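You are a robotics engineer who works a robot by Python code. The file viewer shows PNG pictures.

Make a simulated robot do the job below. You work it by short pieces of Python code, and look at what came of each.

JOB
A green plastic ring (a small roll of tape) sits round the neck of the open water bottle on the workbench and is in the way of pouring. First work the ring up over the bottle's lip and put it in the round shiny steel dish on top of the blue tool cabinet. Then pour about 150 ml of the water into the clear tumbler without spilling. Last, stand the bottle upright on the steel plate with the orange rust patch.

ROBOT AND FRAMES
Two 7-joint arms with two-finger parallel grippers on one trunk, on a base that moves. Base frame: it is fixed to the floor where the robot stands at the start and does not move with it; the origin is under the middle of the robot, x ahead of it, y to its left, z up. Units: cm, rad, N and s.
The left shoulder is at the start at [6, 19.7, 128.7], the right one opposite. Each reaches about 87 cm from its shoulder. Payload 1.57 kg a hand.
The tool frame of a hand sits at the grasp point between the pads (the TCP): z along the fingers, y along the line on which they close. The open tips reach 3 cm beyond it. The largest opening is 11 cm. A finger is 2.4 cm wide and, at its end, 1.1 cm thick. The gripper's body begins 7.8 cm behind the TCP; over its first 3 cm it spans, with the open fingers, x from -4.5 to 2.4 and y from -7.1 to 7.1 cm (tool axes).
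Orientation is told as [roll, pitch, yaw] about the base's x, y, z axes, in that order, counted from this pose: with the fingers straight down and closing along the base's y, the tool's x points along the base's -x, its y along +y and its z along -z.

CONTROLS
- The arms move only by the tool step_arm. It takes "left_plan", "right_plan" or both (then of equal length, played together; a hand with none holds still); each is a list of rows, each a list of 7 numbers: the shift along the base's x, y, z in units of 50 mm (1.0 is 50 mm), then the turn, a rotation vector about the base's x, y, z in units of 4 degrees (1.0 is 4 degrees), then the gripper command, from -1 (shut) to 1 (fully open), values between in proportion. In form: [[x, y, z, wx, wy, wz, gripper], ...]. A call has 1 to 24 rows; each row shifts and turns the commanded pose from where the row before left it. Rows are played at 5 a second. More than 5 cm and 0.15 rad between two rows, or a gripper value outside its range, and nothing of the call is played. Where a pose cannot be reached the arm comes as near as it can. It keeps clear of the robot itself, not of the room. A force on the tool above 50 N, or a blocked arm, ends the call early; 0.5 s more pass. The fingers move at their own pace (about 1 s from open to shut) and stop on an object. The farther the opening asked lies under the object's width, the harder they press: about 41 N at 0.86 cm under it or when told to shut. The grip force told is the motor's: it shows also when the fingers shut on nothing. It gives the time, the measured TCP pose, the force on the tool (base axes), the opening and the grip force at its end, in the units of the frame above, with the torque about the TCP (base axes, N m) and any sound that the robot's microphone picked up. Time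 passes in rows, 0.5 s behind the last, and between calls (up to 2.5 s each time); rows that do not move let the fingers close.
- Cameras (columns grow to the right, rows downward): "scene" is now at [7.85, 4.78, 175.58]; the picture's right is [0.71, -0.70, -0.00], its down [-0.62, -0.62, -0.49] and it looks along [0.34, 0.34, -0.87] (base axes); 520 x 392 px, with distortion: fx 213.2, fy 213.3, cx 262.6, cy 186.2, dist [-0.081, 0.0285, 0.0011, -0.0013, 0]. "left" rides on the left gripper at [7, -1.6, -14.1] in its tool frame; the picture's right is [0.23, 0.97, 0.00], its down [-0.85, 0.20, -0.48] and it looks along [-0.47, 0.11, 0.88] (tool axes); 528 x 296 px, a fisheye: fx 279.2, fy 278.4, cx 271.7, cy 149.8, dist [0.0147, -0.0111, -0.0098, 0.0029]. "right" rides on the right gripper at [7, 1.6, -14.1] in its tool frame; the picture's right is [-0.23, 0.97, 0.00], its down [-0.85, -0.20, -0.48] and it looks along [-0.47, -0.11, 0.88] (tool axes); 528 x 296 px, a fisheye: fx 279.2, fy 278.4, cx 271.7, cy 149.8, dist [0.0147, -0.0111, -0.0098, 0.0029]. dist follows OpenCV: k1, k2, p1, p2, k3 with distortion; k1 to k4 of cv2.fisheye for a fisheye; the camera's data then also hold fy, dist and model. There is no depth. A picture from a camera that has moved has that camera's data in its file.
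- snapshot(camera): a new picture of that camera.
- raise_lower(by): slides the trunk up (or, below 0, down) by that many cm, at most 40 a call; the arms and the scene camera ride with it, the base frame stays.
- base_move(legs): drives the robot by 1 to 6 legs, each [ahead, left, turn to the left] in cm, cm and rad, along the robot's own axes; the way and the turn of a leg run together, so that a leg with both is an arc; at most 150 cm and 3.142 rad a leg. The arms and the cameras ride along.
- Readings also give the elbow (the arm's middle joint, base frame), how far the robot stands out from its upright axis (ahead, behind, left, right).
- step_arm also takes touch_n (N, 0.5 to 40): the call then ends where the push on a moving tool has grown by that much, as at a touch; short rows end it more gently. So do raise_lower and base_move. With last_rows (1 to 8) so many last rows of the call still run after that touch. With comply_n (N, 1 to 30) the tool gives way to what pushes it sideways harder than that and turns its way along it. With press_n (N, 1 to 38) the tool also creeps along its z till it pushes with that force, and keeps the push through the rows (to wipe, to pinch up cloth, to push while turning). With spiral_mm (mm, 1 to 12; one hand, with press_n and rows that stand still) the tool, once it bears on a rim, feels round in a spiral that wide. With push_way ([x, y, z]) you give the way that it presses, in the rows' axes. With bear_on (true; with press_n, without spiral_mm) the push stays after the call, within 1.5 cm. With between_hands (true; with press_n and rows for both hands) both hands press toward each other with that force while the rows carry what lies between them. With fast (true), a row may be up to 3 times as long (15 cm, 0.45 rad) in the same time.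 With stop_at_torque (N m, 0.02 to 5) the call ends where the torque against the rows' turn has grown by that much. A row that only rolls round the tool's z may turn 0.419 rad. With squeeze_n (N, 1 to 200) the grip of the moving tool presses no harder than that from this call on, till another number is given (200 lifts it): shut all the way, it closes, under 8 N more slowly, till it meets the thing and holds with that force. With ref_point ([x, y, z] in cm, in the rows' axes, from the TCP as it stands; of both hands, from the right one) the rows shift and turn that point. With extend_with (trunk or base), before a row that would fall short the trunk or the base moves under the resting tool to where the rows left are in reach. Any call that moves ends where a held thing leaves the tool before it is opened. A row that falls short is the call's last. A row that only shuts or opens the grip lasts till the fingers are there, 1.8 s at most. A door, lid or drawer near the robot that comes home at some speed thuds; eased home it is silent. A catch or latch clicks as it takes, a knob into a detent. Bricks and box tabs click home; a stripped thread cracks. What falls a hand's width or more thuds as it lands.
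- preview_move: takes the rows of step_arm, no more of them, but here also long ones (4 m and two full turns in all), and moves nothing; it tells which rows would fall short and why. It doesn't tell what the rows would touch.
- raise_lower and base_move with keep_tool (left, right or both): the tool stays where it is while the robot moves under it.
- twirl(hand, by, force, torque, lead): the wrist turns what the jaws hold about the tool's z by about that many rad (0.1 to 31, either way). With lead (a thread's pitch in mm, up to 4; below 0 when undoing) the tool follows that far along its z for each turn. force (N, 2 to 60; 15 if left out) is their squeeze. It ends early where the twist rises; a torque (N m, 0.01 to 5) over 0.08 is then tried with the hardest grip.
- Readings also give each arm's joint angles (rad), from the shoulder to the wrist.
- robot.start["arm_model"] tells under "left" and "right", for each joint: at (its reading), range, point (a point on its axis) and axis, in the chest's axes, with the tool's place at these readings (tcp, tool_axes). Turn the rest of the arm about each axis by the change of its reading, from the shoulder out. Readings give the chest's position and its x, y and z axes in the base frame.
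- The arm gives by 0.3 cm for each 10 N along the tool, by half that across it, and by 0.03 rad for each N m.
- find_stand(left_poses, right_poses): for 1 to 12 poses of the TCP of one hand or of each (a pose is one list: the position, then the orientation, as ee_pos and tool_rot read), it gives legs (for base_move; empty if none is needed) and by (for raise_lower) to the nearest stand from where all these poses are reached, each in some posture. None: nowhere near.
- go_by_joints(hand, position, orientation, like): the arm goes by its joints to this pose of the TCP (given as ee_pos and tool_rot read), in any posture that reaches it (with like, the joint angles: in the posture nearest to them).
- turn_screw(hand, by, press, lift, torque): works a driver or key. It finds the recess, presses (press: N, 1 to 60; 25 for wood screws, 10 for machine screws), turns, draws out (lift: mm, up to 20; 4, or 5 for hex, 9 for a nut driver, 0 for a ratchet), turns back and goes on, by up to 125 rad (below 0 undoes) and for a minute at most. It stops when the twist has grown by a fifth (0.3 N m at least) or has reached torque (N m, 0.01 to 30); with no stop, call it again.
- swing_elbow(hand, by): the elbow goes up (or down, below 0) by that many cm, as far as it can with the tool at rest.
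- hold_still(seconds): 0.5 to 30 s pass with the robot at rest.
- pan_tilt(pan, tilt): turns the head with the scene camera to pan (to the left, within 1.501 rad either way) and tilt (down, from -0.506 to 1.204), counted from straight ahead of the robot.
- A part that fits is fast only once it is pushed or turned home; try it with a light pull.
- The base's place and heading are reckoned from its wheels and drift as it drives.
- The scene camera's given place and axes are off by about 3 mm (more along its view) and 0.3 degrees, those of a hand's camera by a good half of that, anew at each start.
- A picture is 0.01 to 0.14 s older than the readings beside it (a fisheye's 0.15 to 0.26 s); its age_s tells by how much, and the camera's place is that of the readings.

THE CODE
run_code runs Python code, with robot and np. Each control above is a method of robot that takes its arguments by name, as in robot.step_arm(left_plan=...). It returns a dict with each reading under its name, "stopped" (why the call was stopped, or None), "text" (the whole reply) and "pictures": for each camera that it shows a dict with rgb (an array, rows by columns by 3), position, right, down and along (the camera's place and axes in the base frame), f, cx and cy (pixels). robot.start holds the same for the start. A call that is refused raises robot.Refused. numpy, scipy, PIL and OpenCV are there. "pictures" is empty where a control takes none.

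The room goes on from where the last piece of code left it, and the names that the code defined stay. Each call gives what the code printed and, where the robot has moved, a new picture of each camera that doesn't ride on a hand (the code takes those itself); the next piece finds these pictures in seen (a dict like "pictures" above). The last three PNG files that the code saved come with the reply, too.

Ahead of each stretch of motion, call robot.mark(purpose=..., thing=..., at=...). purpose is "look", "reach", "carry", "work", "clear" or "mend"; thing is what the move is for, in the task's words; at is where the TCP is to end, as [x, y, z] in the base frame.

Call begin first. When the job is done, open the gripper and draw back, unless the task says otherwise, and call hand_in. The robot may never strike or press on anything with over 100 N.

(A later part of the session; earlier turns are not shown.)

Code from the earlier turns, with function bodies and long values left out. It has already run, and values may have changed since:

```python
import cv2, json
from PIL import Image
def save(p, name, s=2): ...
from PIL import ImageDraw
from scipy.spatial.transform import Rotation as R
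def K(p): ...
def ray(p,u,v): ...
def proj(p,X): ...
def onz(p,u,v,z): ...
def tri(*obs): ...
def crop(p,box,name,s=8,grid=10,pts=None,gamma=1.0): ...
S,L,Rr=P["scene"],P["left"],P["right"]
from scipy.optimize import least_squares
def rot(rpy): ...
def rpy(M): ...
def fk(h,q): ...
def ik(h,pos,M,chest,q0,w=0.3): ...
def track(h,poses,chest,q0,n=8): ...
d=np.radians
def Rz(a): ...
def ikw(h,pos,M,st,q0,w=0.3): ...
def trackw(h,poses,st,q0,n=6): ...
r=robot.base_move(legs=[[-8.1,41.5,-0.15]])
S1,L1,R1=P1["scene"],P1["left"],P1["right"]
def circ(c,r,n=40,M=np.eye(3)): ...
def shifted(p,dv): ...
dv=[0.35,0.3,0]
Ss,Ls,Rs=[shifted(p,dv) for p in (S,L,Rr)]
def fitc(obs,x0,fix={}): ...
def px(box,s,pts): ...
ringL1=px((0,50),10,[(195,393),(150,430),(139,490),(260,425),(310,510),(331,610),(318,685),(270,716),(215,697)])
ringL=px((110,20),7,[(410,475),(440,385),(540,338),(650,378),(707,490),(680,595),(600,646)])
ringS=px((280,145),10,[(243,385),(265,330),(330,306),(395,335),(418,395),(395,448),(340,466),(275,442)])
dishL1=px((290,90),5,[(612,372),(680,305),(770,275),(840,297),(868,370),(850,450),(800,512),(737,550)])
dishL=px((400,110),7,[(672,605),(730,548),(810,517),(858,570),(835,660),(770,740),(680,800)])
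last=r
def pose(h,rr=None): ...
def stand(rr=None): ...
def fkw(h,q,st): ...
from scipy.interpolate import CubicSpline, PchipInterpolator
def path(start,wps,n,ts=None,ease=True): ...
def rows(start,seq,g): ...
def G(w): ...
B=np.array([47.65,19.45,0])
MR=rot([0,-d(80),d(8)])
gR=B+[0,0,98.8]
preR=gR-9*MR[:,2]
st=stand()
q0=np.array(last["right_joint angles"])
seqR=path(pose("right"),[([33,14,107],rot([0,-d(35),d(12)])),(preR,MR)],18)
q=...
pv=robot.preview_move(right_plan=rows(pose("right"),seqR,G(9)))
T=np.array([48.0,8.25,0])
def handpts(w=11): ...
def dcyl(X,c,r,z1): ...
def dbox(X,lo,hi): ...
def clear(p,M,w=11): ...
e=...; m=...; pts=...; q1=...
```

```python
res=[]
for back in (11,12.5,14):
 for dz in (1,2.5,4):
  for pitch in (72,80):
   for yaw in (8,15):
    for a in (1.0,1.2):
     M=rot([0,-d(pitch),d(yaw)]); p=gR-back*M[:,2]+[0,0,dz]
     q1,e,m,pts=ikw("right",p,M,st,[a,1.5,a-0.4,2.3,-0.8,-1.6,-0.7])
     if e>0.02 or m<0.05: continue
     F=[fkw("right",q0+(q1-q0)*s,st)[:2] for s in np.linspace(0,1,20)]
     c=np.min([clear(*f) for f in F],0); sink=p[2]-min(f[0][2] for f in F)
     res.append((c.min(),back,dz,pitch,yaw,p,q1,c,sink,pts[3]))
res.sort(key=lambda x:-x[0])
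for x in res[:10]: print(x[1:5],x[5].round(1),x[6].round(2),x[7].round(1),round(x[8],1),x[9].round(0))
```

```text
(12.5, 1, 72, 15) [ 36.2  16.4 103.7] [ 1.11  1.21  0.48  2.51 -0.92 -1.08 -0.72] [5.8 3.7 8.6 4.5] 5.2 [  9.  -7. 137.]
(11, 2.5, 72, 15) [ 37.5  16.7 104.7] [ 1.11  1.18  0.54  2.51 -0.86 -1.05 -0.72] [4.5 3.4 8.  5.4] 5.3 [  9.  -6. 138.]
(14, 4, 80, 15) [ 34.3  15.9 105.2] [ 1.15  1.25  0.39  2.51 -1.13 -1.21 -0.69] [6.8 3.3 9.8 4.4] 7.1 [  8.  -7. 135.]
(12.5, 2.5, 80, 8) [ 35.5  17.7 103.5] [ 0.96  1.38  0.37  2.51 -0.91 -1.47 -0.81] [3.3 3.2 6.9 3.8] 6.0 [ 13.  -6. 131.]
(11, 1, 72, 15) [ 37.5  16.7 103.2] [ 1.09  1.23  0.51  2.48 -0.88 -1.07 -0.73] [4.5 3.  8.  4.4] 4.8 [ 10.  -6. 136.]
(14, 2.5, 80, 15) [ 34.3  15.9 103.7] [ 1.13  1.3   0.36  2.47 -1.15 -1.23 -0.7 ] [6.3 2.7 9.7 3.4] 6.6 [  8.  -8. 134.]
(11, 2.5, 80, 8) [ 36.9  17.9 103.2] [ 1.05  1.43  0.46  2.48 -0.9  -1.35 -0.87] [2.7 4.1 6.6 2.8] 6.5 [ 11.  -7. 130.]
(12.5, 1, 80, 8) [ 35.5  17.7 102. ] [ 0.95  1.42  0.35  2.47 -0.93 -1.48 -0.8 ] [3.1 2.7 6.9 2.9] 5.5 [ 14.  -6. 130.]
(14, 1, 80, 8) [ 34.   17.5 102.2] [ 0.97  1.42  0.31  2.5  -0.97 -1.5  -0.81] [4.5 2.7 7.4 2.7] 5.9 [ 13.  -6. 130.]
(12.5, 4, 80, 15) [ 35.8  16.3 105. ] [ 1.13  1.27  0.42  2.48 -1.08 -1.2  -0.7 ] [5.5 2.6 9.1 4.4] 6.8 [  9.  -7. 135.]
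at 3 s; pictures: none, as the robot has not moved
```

```python
M=rot([0,-d(70),d(15)]); p=np.array([36.9,16.0,103.6])
q1,e,m,pts=ikw("right",p,M,st,[1.2,1.5,0.8,2.3,-0.8,-1.6,-0.7])
F=[fkw("right",q0+(q1-q0)*s,st)[:2] for s in np.linspace(0,1,30)]
c=np.min([clear(*f) for f in F],0); sink=p[2]-min(f[0][2] for f in F)
print(q1.round(2),e,c,sink)
assert c.min()>3 and sink<5
robot.mark(purpose="reach",thing="water bottle",at=[float(x) for x in gR])
last=robot.go_by_joints(hand="right",position=p.tolist(),orientation=rpy(M).tolist(),like=q1.tolist())
print(last["text"])
def snaps(cs=("scene","left","right")):
    o={}
    for c in cs:
        o[c]=robot.snapshot(camera=c)["pictures"][c]; save(o[c],c+".png",3 if c=="scene" else 2)
    return o
P2=snaps()
```

```text
[ 1.11  1.18  0.52  2.5  -0.87 -1.02 -0.71] 0.003727995362567045 [5.65871829 3.09303852 8.39033966 4.92150138] 4.709453725784428
t: 6.2
left_ee_pos: [40.73, 64.95, 131.17]
left_tool_rot: [0.001, 0.002, -0.146]
left_contact_force: [0.1, 0.0, 0.1]
left_moment: [-0.02, 0.0, -0.03]
left_gripper_width: 11.0
left_finger_force: 0.0
left_joint angles: [0.236, 0.079, -0.035, 1.728, 0.003, 1.335, -0.271]
left_elbow: [9.67, 61.31, 159.45]
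right_ee_pos: [36.99, 15.89, 103.53]
right_tool_rot: [0.002, -1.219, 0.262]
right_contact_force: [-0.7, 0.4, 0.6]
right_moment: [0.0, 0.03, 0.03]
right_gripper_width: 11.01
right_finger_force: 0.1
right_joint angles: [1.093, 1.162, 0.503, 2.503, -0.869, -1.038, -0.689]
right_elbow: [9.88, -6.11, 137.88]
trunk travel left (down, up): [-78.2, 20.8]
robot x, y, heading: [-4.86, 42.26, -0.149]
stands out: [50.8, 31.4, 36.5, 53.4]
chest position: [-4.78, 41.93, 128.45]
chest axes: [[0.9894, -0.145, -0.0017], [0.145, 0.9894, 0.0005], [0.0017, -0.0007, 1.0]]
head pan, tilt: [0.789, 1.063]
at 6 s; pictures: scene, scene.png, left.png, right.png
```

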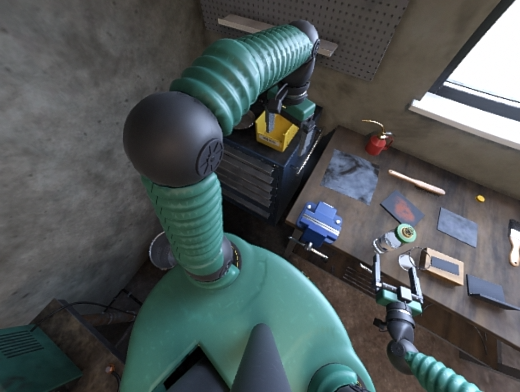

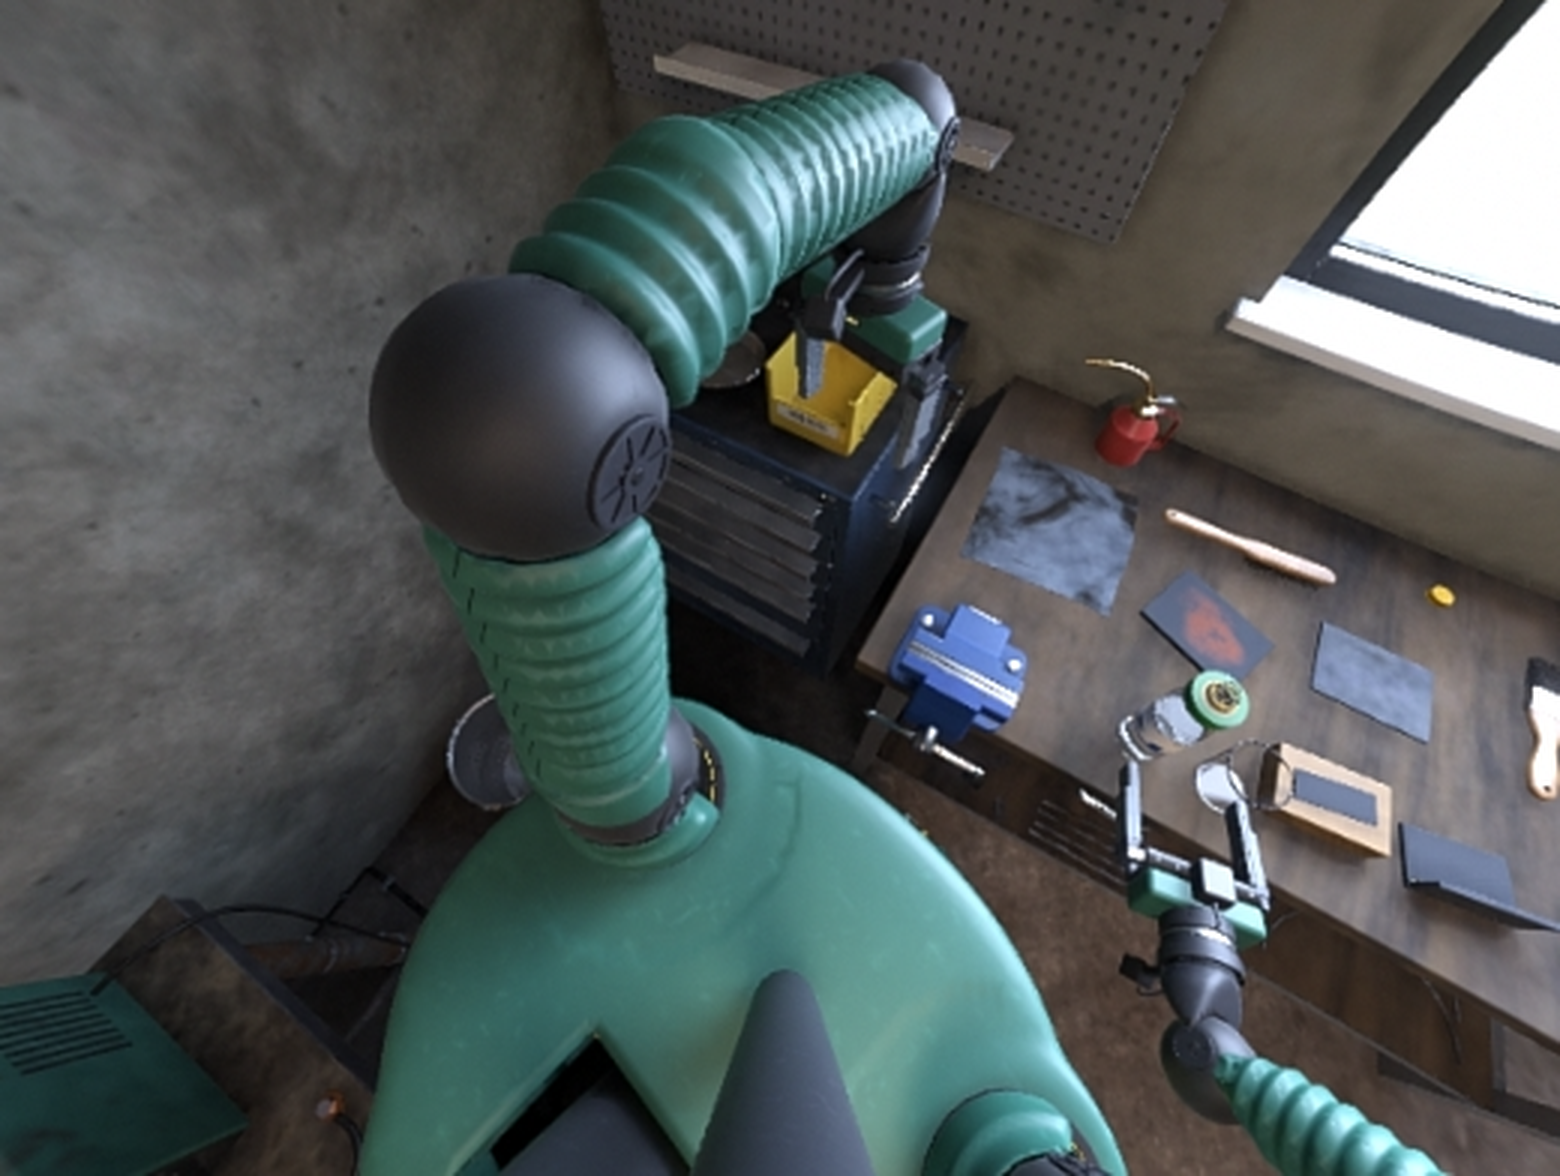

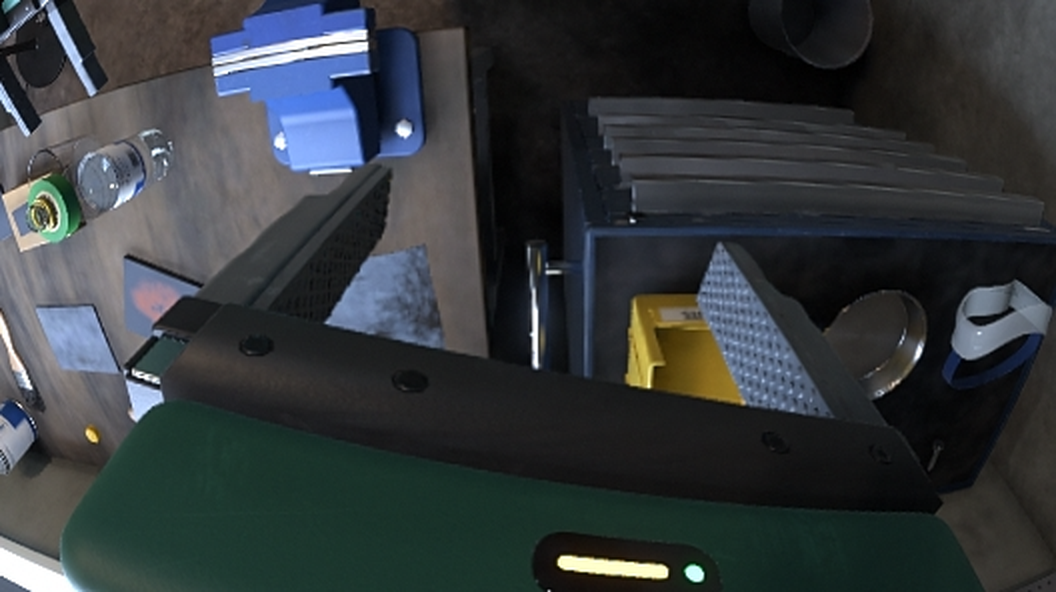

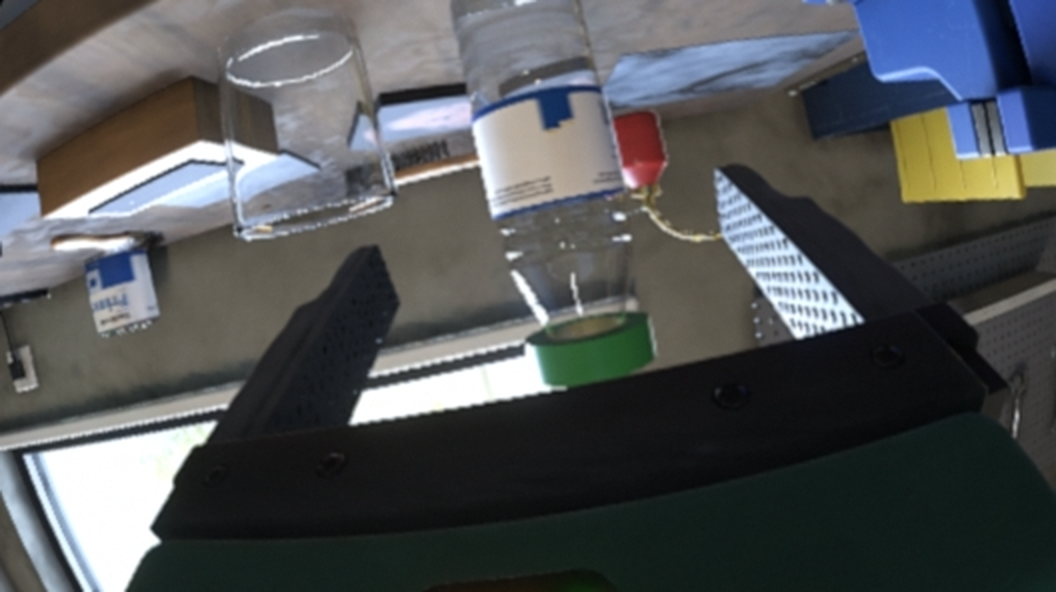

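```python
def rect(p,c,name,w=(-6,6),z=(88,113),s=44,gamma=0.8,ex=None,ez=None,pts=None):
    c=np.array([c[0],c[1],0.]) if ez is None else np.array(c,float)
    if ex is None:
        v=c-p["position"]; v[2]=0; v/=np.linalg.norm(v); ex=np.array([v[1],-v[0],0])
    if ez is None: ez=np.array([0,0,1.])
    us=np.arange(w[0],w[1],1/s); zs=np.arange(z[1],z[0],-1/s)
    U,Z=np.meshgrid(us,zs); X=c+U[...,None]*np.array(ex)+Z[...,None]*np.array(ez)
    uv=proj(p,X.reshape(-1,3)).reshape(*U.shape,2).astype(np.float32)
    a=cv2.remap(p["rgb"],uv[...,0],uv[...,1],cv2.INTER_CUBIC); a=(255*(a/255.)**gamma).astype(np.uint8)
    im=Image.fromarray(a); dr=ImageDraw.Draw(im)
    for u in range(int(np.ceil(w[0])),int(w[1])+1):
        dr.text(((u-w[0])*s+2,2),str(u),fill=(255,255,0))
        for zz in range(int(np.ceil(z[0])),int(z[1])+1):
            x,y=(u-w[0])*s,(z[1]-zz)*s; dr.ellipse([x-1,y-1,x+1,y+1],fill=(255,255,0) if u else (255,0,0))
    for zz in range(int(np.ceil(z[0])),int(z[1])+1): dr.text((4,(z[1]-zz)*s-5),str(zz),fill=(255,255,0))
    im.save(name); return np.array(ex)
S2,L2,R2=P2["scene"],P2["left"],P2["right"]
print(R2["position"],rect(R2,B,"a.png"),rect(R2,T,"b.png",z=(88,101),s=80))
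crop(S2,(365,185,445,280),"c.png",11,pts=proj(S2,np.vstack([circ(B+[0,0,109.15],3.2),circ(T+[0,0,99.1],4.0)])))
```

```text
[ 21.48  13.27 101.76] [ 0.22982693 -0.97323152  0.        ] [-0.18598834 -0.98255195  0.        ]
at 6 s; pictures: a.png, b.png, c.png
```

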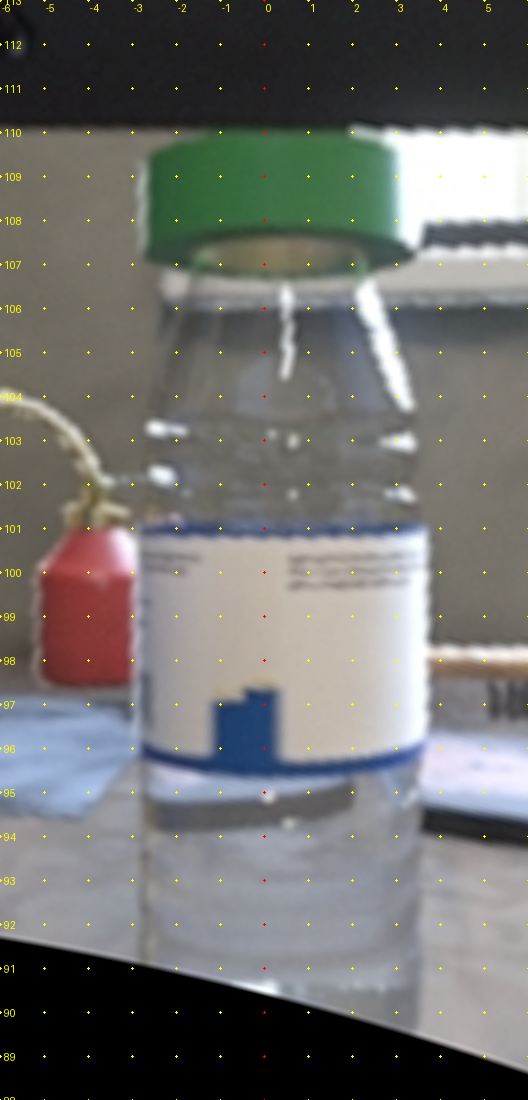

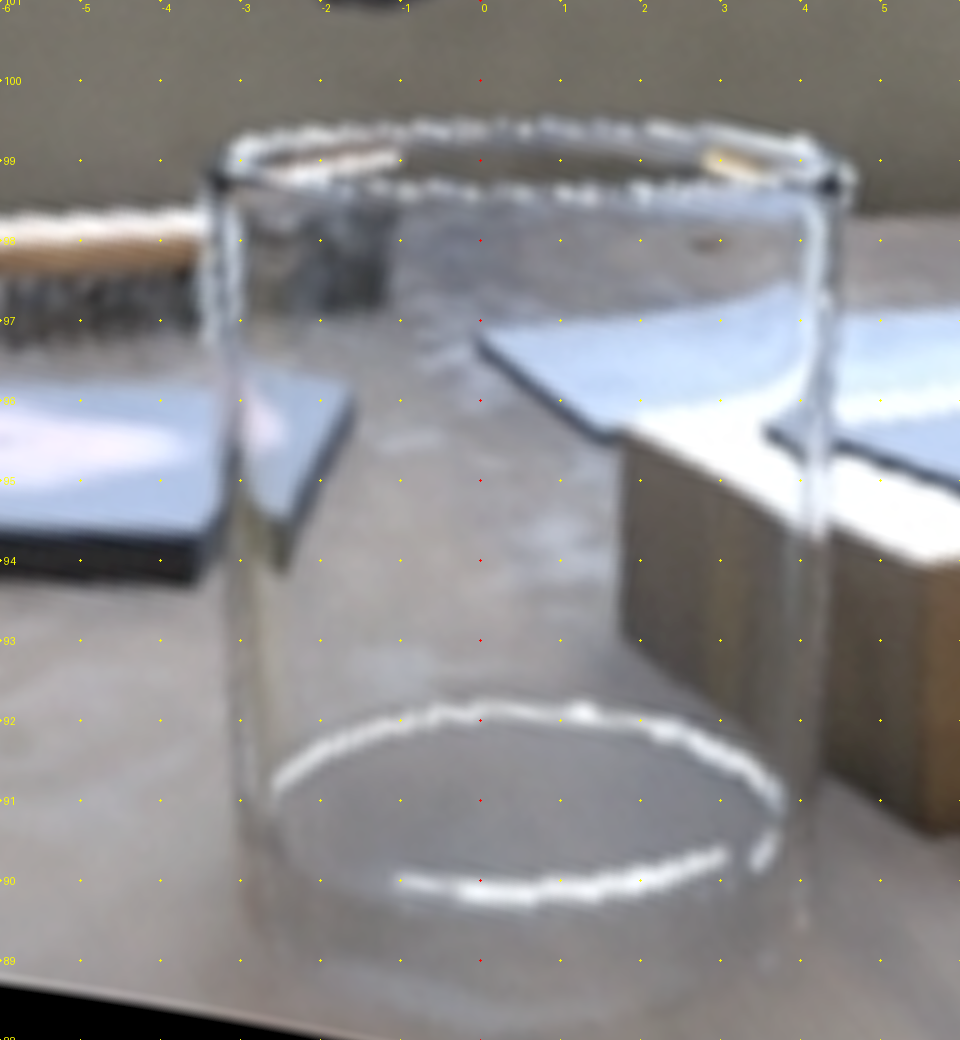

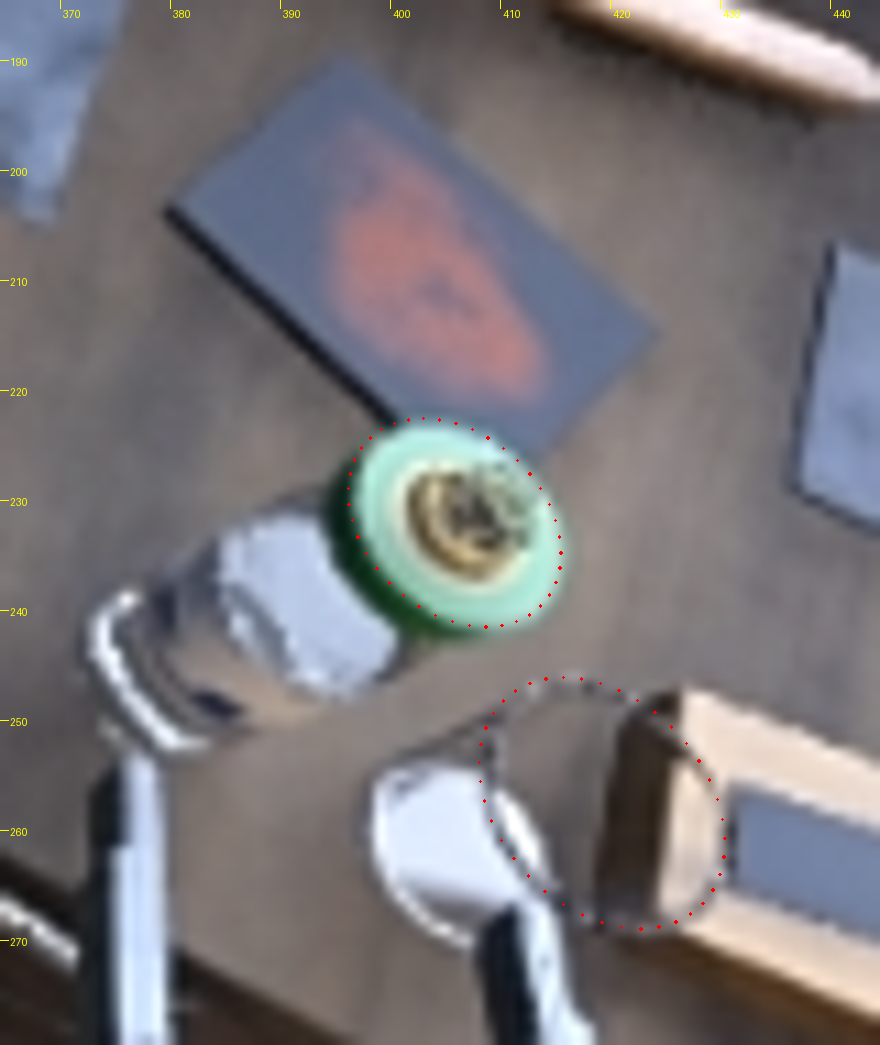

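```python
def intool(p,h,rr=None):
    t,M=pose(h,rr); q=dict(p); q["position"]=M.T@(p["position"]-t)
    for k in ("right","down","along"): q[k]=M.T@p[k]
    return q
Rt=intool(R2,"right");Lt=intool(L2,"left")
fp=np.array([[x,y,z] for x in (-1.2,1.2) for y in (-5.5,5.5) for z in np.arange(-5,3.1,1)])
crop(R2,(110,60,450,230),"a.png",4,grid=20,pts=proj(Rt,fp),gamma=0.6)
crop(L2,(110,60,450,230),"b.png",4,grid=20,pts=proj(Lt,fp),gamma=0.6)
BR=B+np.array([0.23,-0.97,0])*0.35
gR=BR+[0,0,98.7]+0.3*MR[:,2]
ML=rot([0,-d(30),d(-42)])
gL=B+[0,0,108.7]-2*ML[:,2]; preL=gL-3*ML[:,2]+[0,0,3.5]
seqR=path(pose("right"),[(gR-5*MR[:,2]+[0,0,0.8],rot([0,-d(77),d(9)])),(gR,MR)],14)
seqL=path(pose("left"),[([43,36,123],rot([0,-d(21),d(-32)])),(preL,ML)],14)
rR=rows(pose("right"),seqR,G(9)); rL=rows(pose("left"),seqL,G(8.6))
print(np.abs(rL).max(0),np.min([clear(*f,9) for f in seqR],0),np.min([clear(*f,8.6) for f in seqL],0))
print(robot.preview_move(left_plan=rL,right_plan=rR)["text"])
```

```text
[0.16136883 0.8357417  0.36425214 0.37991359 0.77300069 0.89861214
 0.56363636] [0.90421854 0.66041926 9.39171086 1.92030773] [ 2.26468485 15.37499912 12.68150176 22.73205081]
every row is in reach
at 6 s; pictures: scene, a.png, b.png
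```

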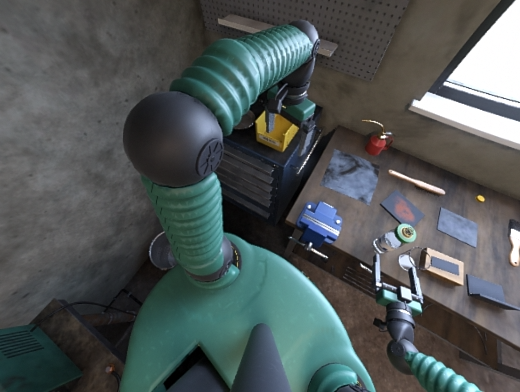

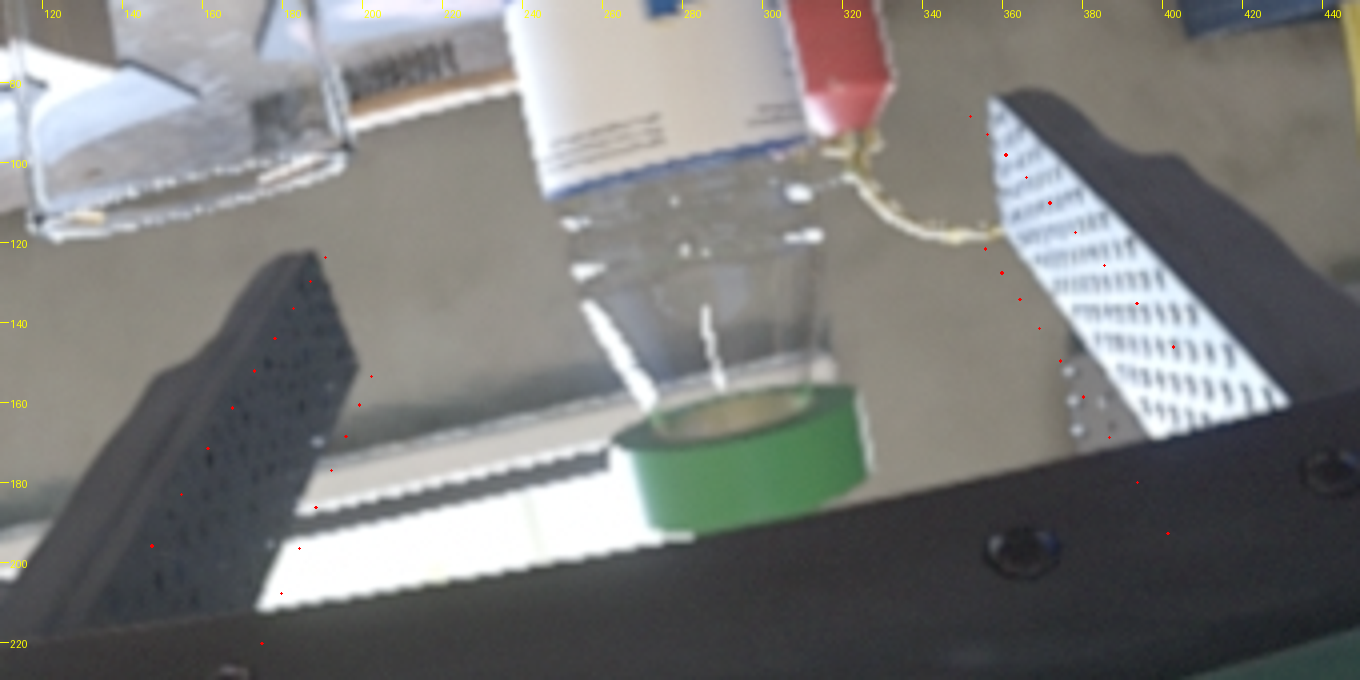

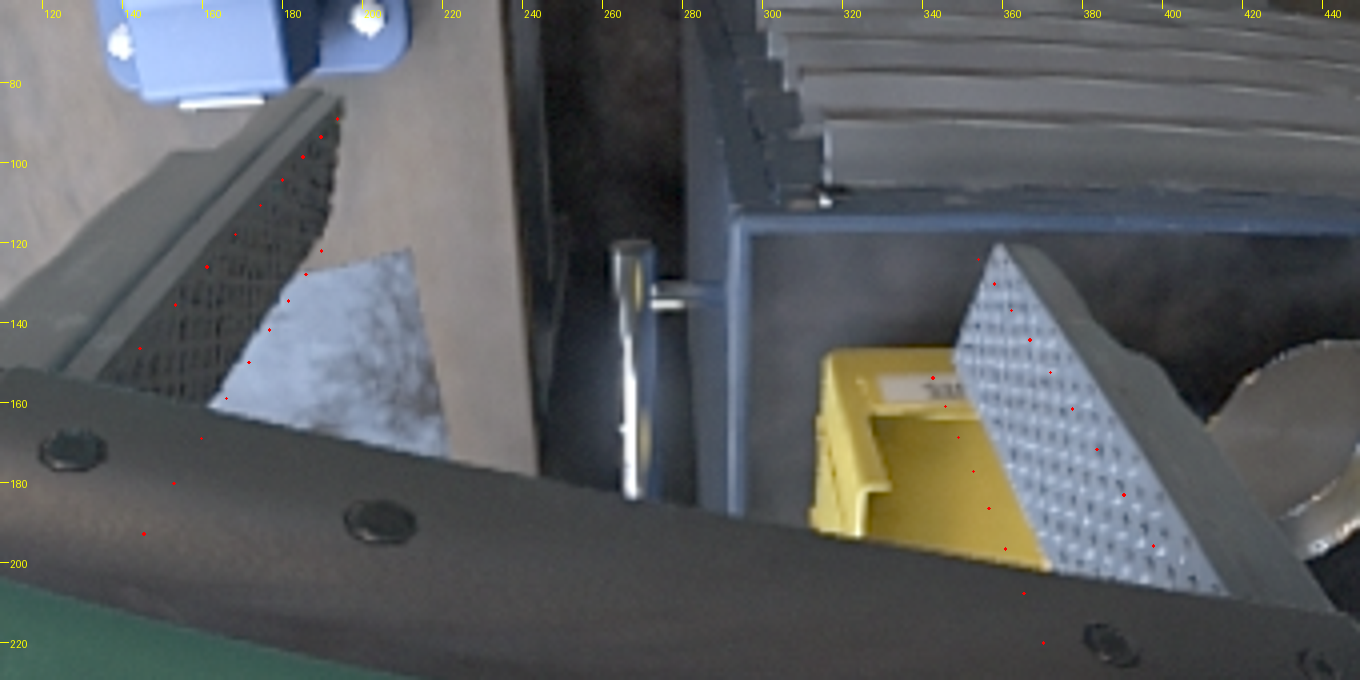

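```python
CAL={}
def calib(pt,obs):
    def mk(x):
        q=dict(pt); q["position"]=pt["position"]+x[:3]; Q=R.from_rotvec(x[3:6]).as_matrix()
        for k in ("right","down","along"): q[k]=Q@pt[k]
        return q
    def f(x):
        X=np.array([[sx*(1.2+x[8]),sy*(5.5+x[6]),3+x[7]] for sx,sy,_,_ in obs])
        return np.r_[((proj(mk(x),X)-np.array([o[2:] for o in obs]))/0.7).ravel(),x[:3]/0.16,x[3:6]/0.003,x[6:]/0.15]
    s=least_squares(f,np.zeros(9)); print(s.x.round(3),s.fun[:8].round(1)); return s.x
CAL["right"]=calib(Rt,[(1,-1,188,122),(-1,-1,198.3,150),(1,1,356.3,83),(-1,1,360,116.5)])
CAL["left"]=calib(Lt,[(1,-1,195,83.5),(-1,-1,191.5,116),(1,1,358.7,120),(-1,1,347.6,148)])
def cal(p,h,rr=None):
    t,M=pose(h,rr); x=CAL[h]; q=dict(p); q["position"]=p["position"]+M@x[:3]; Q=M@R.from_rotvec(x[3:6]).as_matrix()@M.T
    for k in ("right","down","along"): q[k]=Q@p[k]
    return q
R2c=cal(R2,"right"); L2c=cal(L2,"left")
BR=B+np.array([0.23,-0.97,0])*0.42
MR=rot([0,-d(80),d(6)])
gR=BR+[0,0,99.0]+0.2*MR[:,2]
B=np.array([47.7,19.2,0]); T=np.array([47.9,7.8,0])
gL=B+[0,0,108.7]-2*ML[:,2]; preL=gL-3*ML[:,2]+[0,0,3.5]
seqR=path(pose("right"),[(gR-5.5*MR[:,2]+[0,0,0.8],rot([0,-d(77),d(7)])),(gR,MR)],14)
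seqL=path(pose("left"),[([43,36,123],rot([0,-d(21),d(-32)])),(preL,ML)],14)
rR=rows(pose("right"),seqR,G(8.8)); rL=rows(pose("left"),seqL,G(8.4))
print(np.min([clear(*f,8.8) for f in seqR],0))
robot.mark(purpose="reach",thing="water bottle (right hand) and green ring (left hand)",at=[float(x) for x in gR])
last=robot.step_arm(left_plan=rL,right_plan=rR); print(last["text"],gR,preL)
P3=snaps()
```

```text
[-0.255 -0.066 -0.012 -0.    -0.002  0.002  0.255  0.011 -0.037] [-0.6 -1.   0.7  0.4 -0.1  1.4 -0.1 -0.3]
[-0.341 -0.115 -0.078  0.    -0.002  0.001  0.125  0.069 -0.044] [ 0.3  0.4 -0.3 -0.4 -0.2 -0.1 -0.2  0.7]
[0.99955461 1.17295854 9.22978637 2.30834813]
t: 10.3
left_ee_pos: [45.6, 20.91, 116.7]
left_tool_rot: [-0.003, -0.524, -0.731]
left_contact_force: [-0.4, -0.2, 0.4]
left_moment: [-0.03, -0.02, 0.0]
left_gripper_width: 8.37
left_finger_force: 0.0
left_joint angles: [-0.44, 0.524, 0.232, 1.712, -0.323, 0.405, 0.288]
left_elbow: [18.79, 49.64, 153.75]
right_ee_pos: [47.79, 19.23, 99.04]
right_tool_rot: [0.015, -1.397, 0.086]
right_contact_force: [-0.6, 0.7, 0.4]
right_moment: [0.0, 0.01, -0.01]
right_gripper_width: 8.79
right_finger_force: 0.1
right_joint angles: [0.838, 1.555, 0.637, 2.131, -0.677, -1.246, -0.824]
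right_elbow: [16.64, -3.27, 126.13]
left joints allow a turn about the tool's z of: [3.84, -0.175]
right joints allow a turn about the tool's z of: [3.142, -3.316]
trunk travel left (down, up): [-78.2, 20.8]
robot x, y, heading: [-4.86, 42.26, -0.149]
stands out: [59.9, 31.4, 28.5, 49.5]
chest position: [-4.73, 41.65, 128.46]
chest axes: [[0.9894, -0.1449, -0.002], [0.1449, 0.9894, 0.0015], [0.0018, -0.0018, 1.0]]
head pan, tilt: [0.789, 1.063] [47.94248257 19.06318809 98.96527036] [ 45.84213794  20.87282652 116.53012702]
at 10 s; pictures: scene, scene.png, left.png, right.png
```

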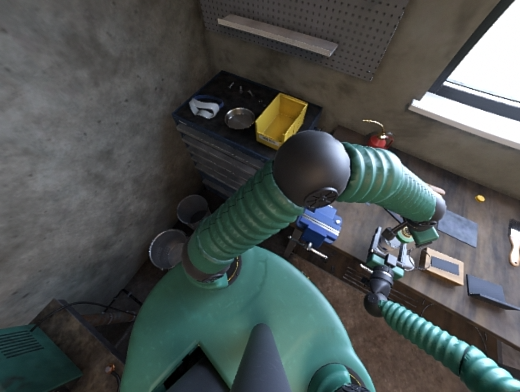

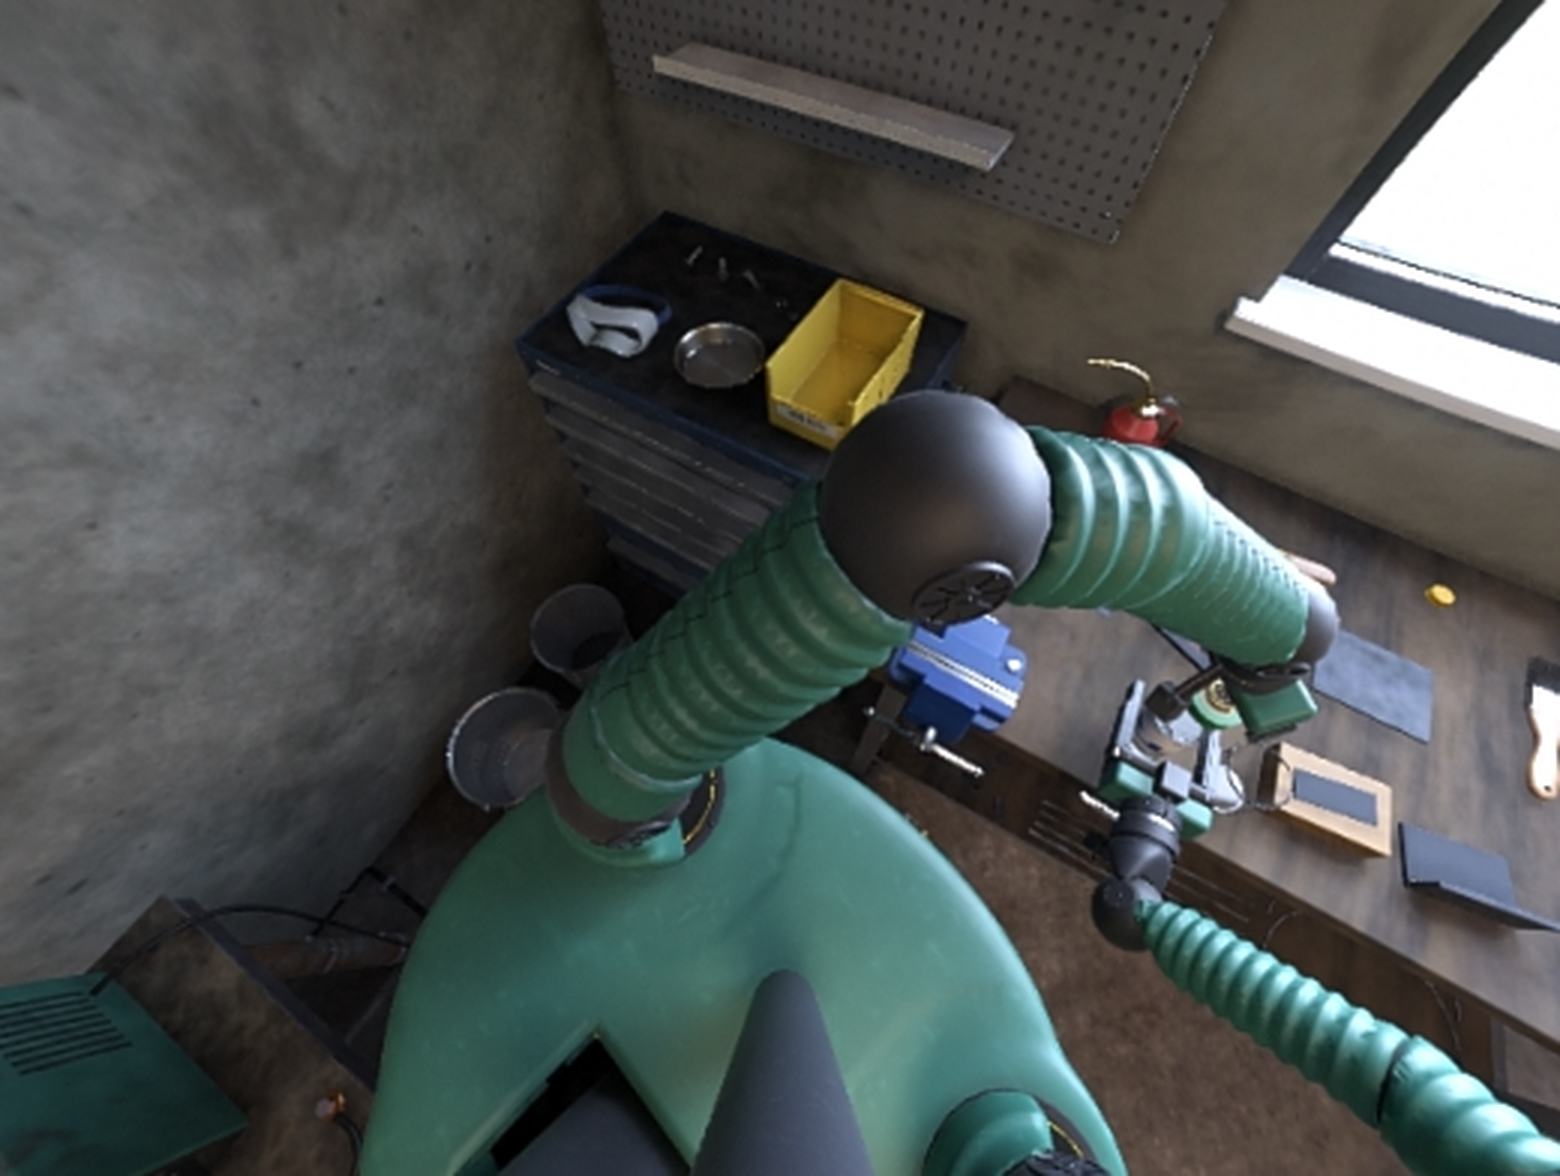

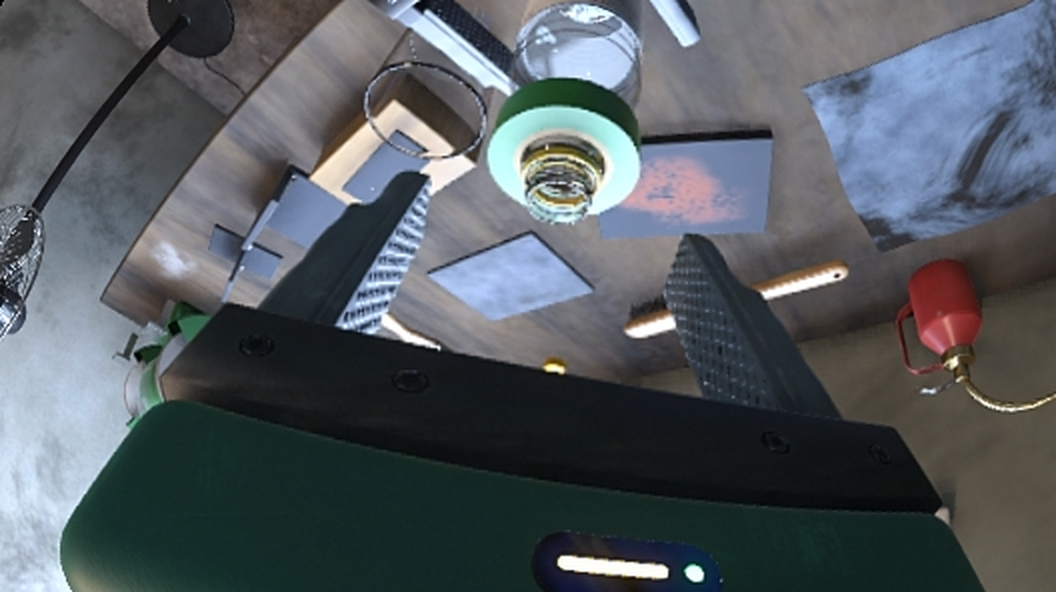

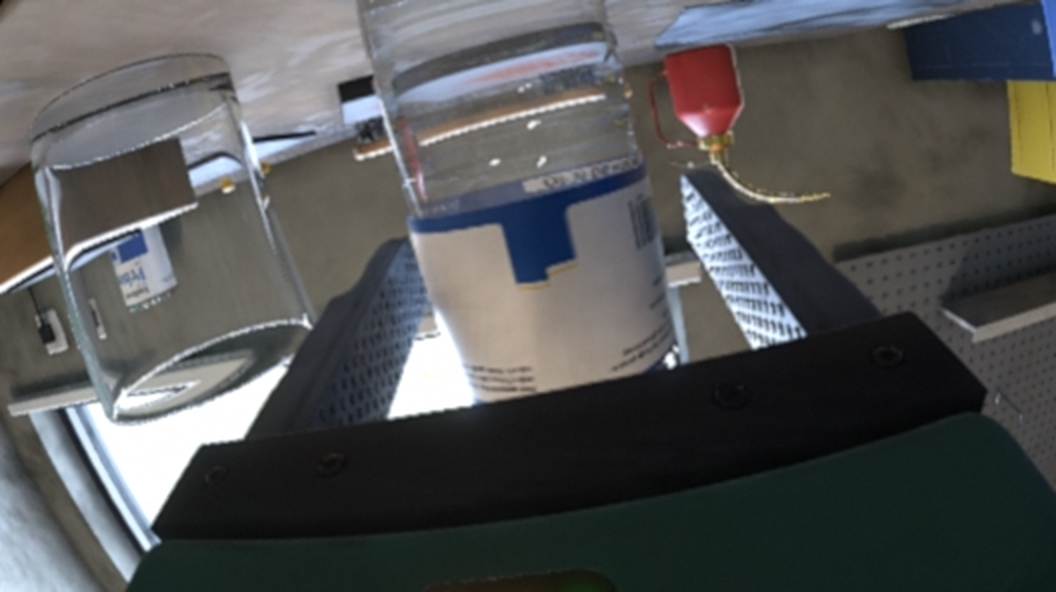

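```python
S3,L3,R3=P3["scene"],cal(P3["left"],"left"),cal(P3["right"],"right")
print(rect(R3,BR,"a.png",z=(89,105),s=60), BR)
crop(L3,(170,0,330,125),"b.png",8,pts=proj(L3,np.vstack([circ(B+[0,0,109.15],3.1),circ(T+[0,0,99.0],3.9)])))
rect(L3,B,"c.png",z=(98,116),s=60)
h0=robot.hold_still(seconds=2); print(h0["text"])
```

```text
[-0.00829786 -0.99996557  0.        ] [47.7466 19.0426  0.    ]
t: 12.3
left_ee_pos: [45.59, 20.96, 116.74]
left_tool_rot: [-0.003, -0.522, -0.732]
left_contact_force: [-0.3, -0.4, -0.3]
left_mean force: [0.04, 0.01, 0.03]
left_moment: [0.0, -0.01, 0.0]
left_gripper_width: 8.37
left_finger_force: 0.0
left_joint angles: [-0.44, 0.522, 0.232, 1.714, -0.321, 0.405, 0.288]
left_elbow: [18.73, 49.69, 153.81]
right_ee_pos: [47.82, 19.19, 99.04]
right_tool_rot: [0.027, -1.398, 0.078]
right_contact_force: [-0.4, 0.0, 0.1]
right_mean force: [0.1, -0.16, -0.18]
right_moment: [-0.02, 0.03, 0.01]
right_gripper_width: 8.79
right_finger_force: 0.1
right_joint angles: [0.84, 1.557, 0.637, 2.129, -0.681, -1.246, -0.82]
right_elbow: [17.04, -3.0, 126.12]
trunk travel left (down, up): [-78.2, 20.8]
robot x, y, heading: [-4.86, 42.26, -0.149]
stands out: [59.9, 31.4, 28.5, 49.5]
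chest position: [-4.7, 41.64, 128.48]
chest axes: [[0.9894, -0.1449, -0.0022], [0.1449, 0.9894, 0.0015], [0.002, -0.0018, 1.0]]
head pan, tilt: [0.789, 1.063]
at 12 s; pictures: scene, a.png, b.png, c.png
```

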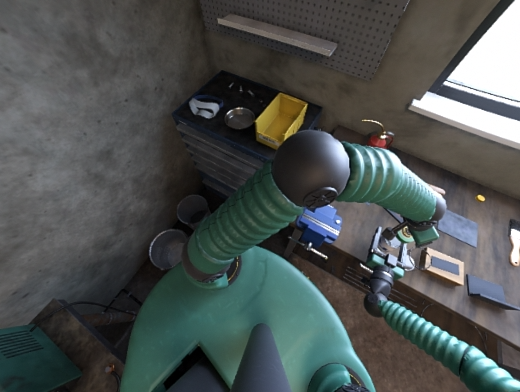

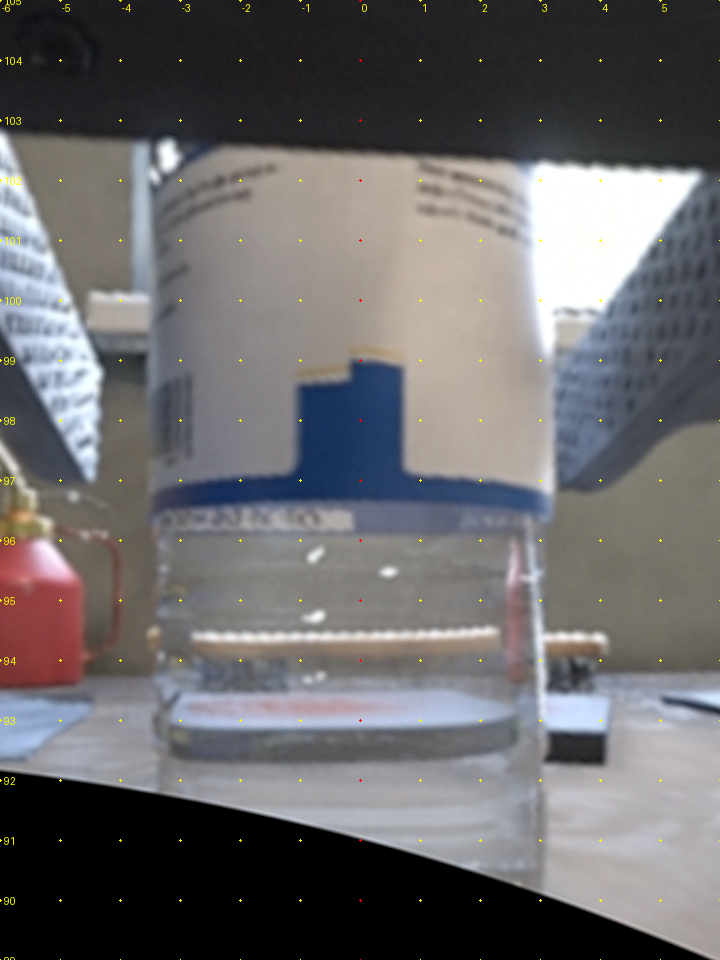

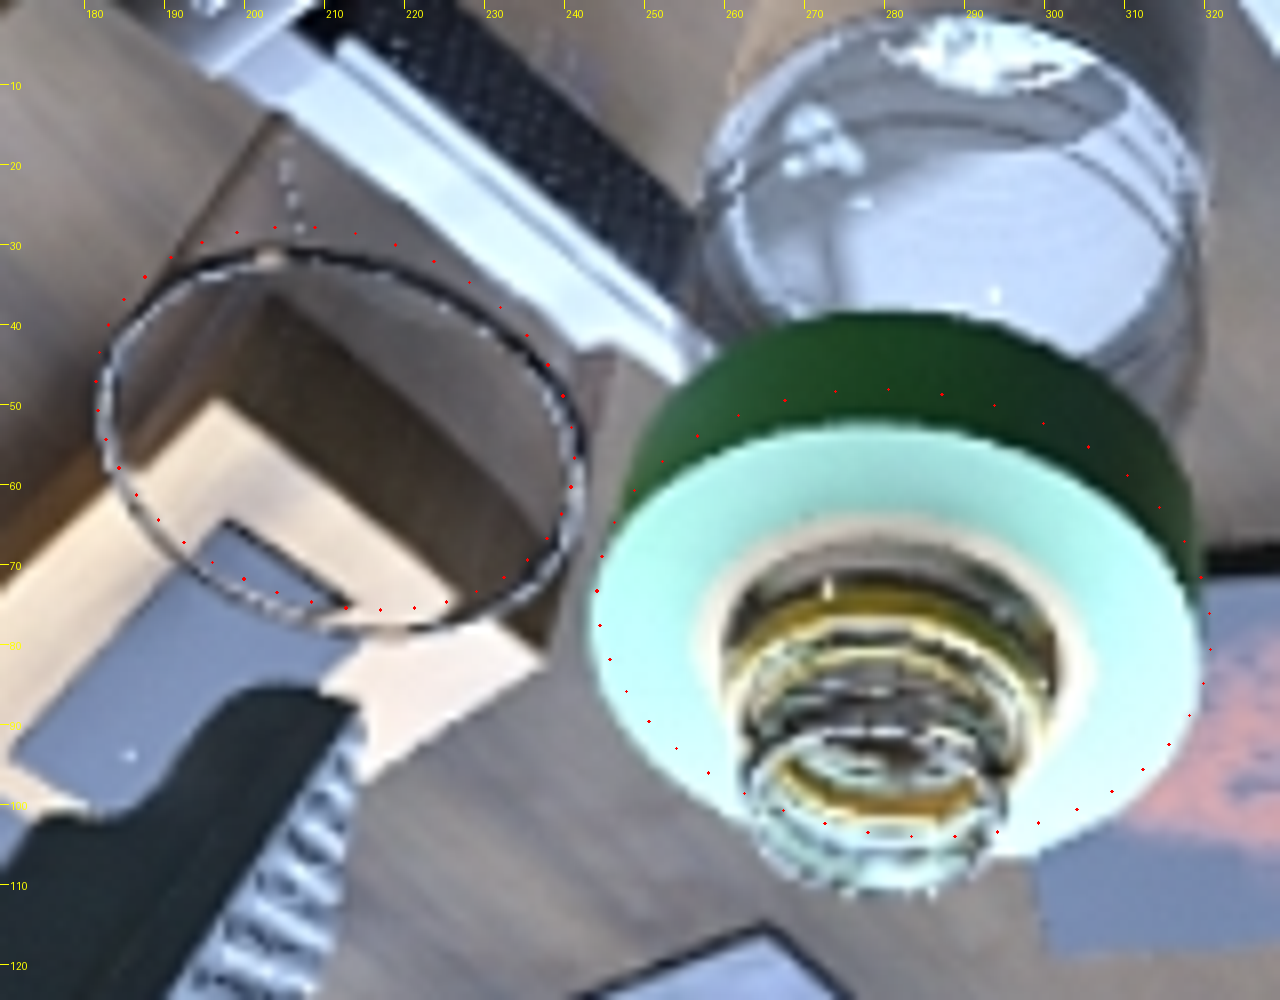

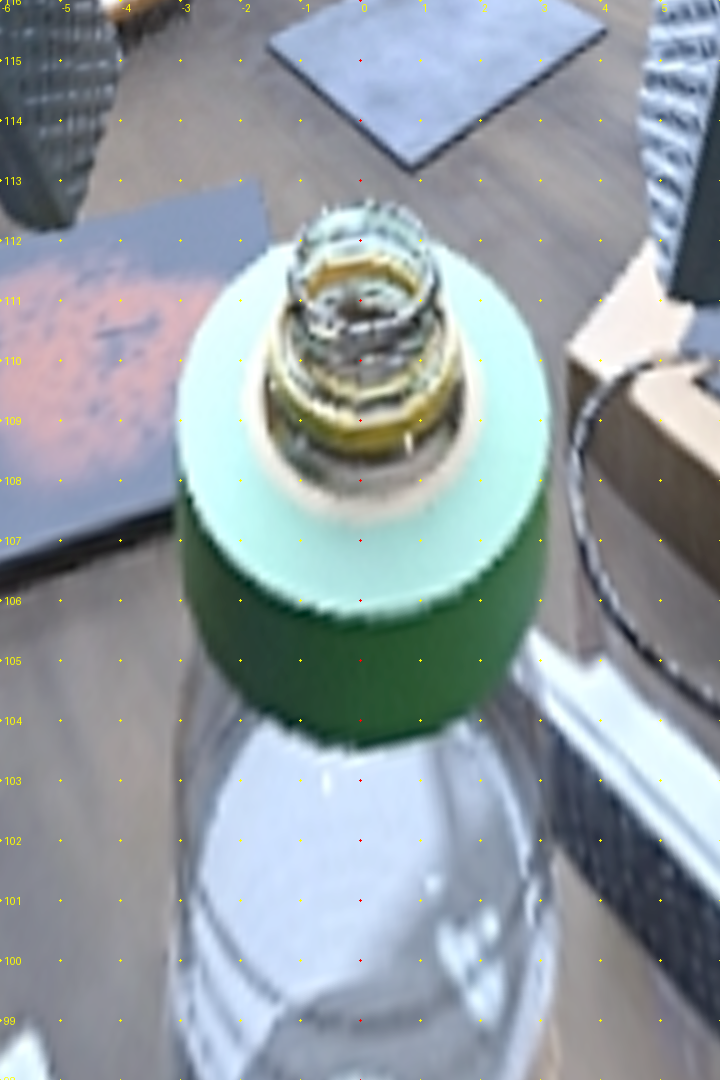

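```python
ringL3=px((170,0),8,[(589,620),(620,530),(720,453),(860,421),(1020,447),(1150,540),(1201,660),(1175,760),(1100,830),(1020,858),(680,780),(615,700)])
for z in (109.0,109.2,109.4): print(fitc([(L3,ringL3)],[47,19,109,3],{2:z}))
print("in",fitc([(L3,px((170,0),8,[(723,650),(760,578),(880,536),(1000,575),(1057,660),(1048,720)]))],[47,19,109,1.7],{2:109.25}))
lipL3=px((170,0),8,[(738,795),(780,740),(870,724),(960,745),(1008,810),(975,868),(880,896),(780,865)])
for z in (111,111.3,111.6): print("lip",fitc([(L3,lipL3)],[47,19,111,1.3],{2:z}))
print("collar",fitc([(L3,px((170,0),8,[(727,690),(770,615),(880,585),(990,618),(1042,700),(1020,765)]))],[47,19,109,1.7],{2:109.6}))
tL3=px((170,0),8,[(104,410),(140,318),(290,255),(440,295),(540,375),(575,470),(530,585),(390,630),(250,605),(140,510)])
print("tumb",fitc([(L3,tL3)],[47,8,99,4],{2:99.1}))
wL3=px((170,0),8,[(703,190),(750,95),(850,30),(950,15),(1060,35),(1160,115),(1205,200)])
for z in (101,101.5,102): print("water",fitc([(L3,wL3)],[47,19,101,3],{2:z}))
print("plate",[onz(L3,u,v,91.2).round(1) for u,v in [(386.5,69),(383.5,116.5),(300.3,119)]],[onz(S2,u,v,91.2).round(1) for u,v in [(380,203),(395.5,189),(424.3,214.5)]])
crop(S3,(180,75,310,160),"a.png",9,gamma=0.65,pts=proj(S3,circ([61.1,102.9,100.3],7.6)))
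rect(R2c,B,"b.png",z=(100,112),s=60)
```

```text
(array([ 48.18,  18.86, 109.  ,   3.18]), 0.039)
(array([ 48.02,  18.97, 109.2 ,   3.14]), 0.038)
(array([ 47.86,  19.08, 109.4 ,   3.1 ]), 0.038)
in (array([ 47.97,  18.94, 109.25,   1.72]), 0.02)
lip (array([ 48.23,  18.77, 111.  ,   1.29]), 0.032)
lip (array([ 47.96,  18.96, 111.3 ,   1.27]), 0.031)
lip (array([ 47.68,  19.15, 111.6 ,   1.24]), 0.03)
collar (array([ 48.11,  18.83, 109.6 ,   1.6 ]), 0.013)
tumb (array([48.3 ,  7.6 , 99.1 ,  3.87]), 0.037)
water (array([ 48.06,  18.91, 101.  ,   3.23]), 0.023)
water (array([ 47.79,  19.1 , 101.5 ,   3.16]), 0.022)
water (array([ 47.52,  19.28, 102.  ,   3.09]), 0.022)
plate [array([66.1, 26.3, 91.2]), array([77.7, 23. , 91.2]), array([72.7,  7.5, 91.2])] [array([65.5, 26.7, 91.2]), array([76.8, 23.3, 91.2]), array([72.3,  8.2, 91.2])]
at 12 s; pictures: a.png, b.png
```

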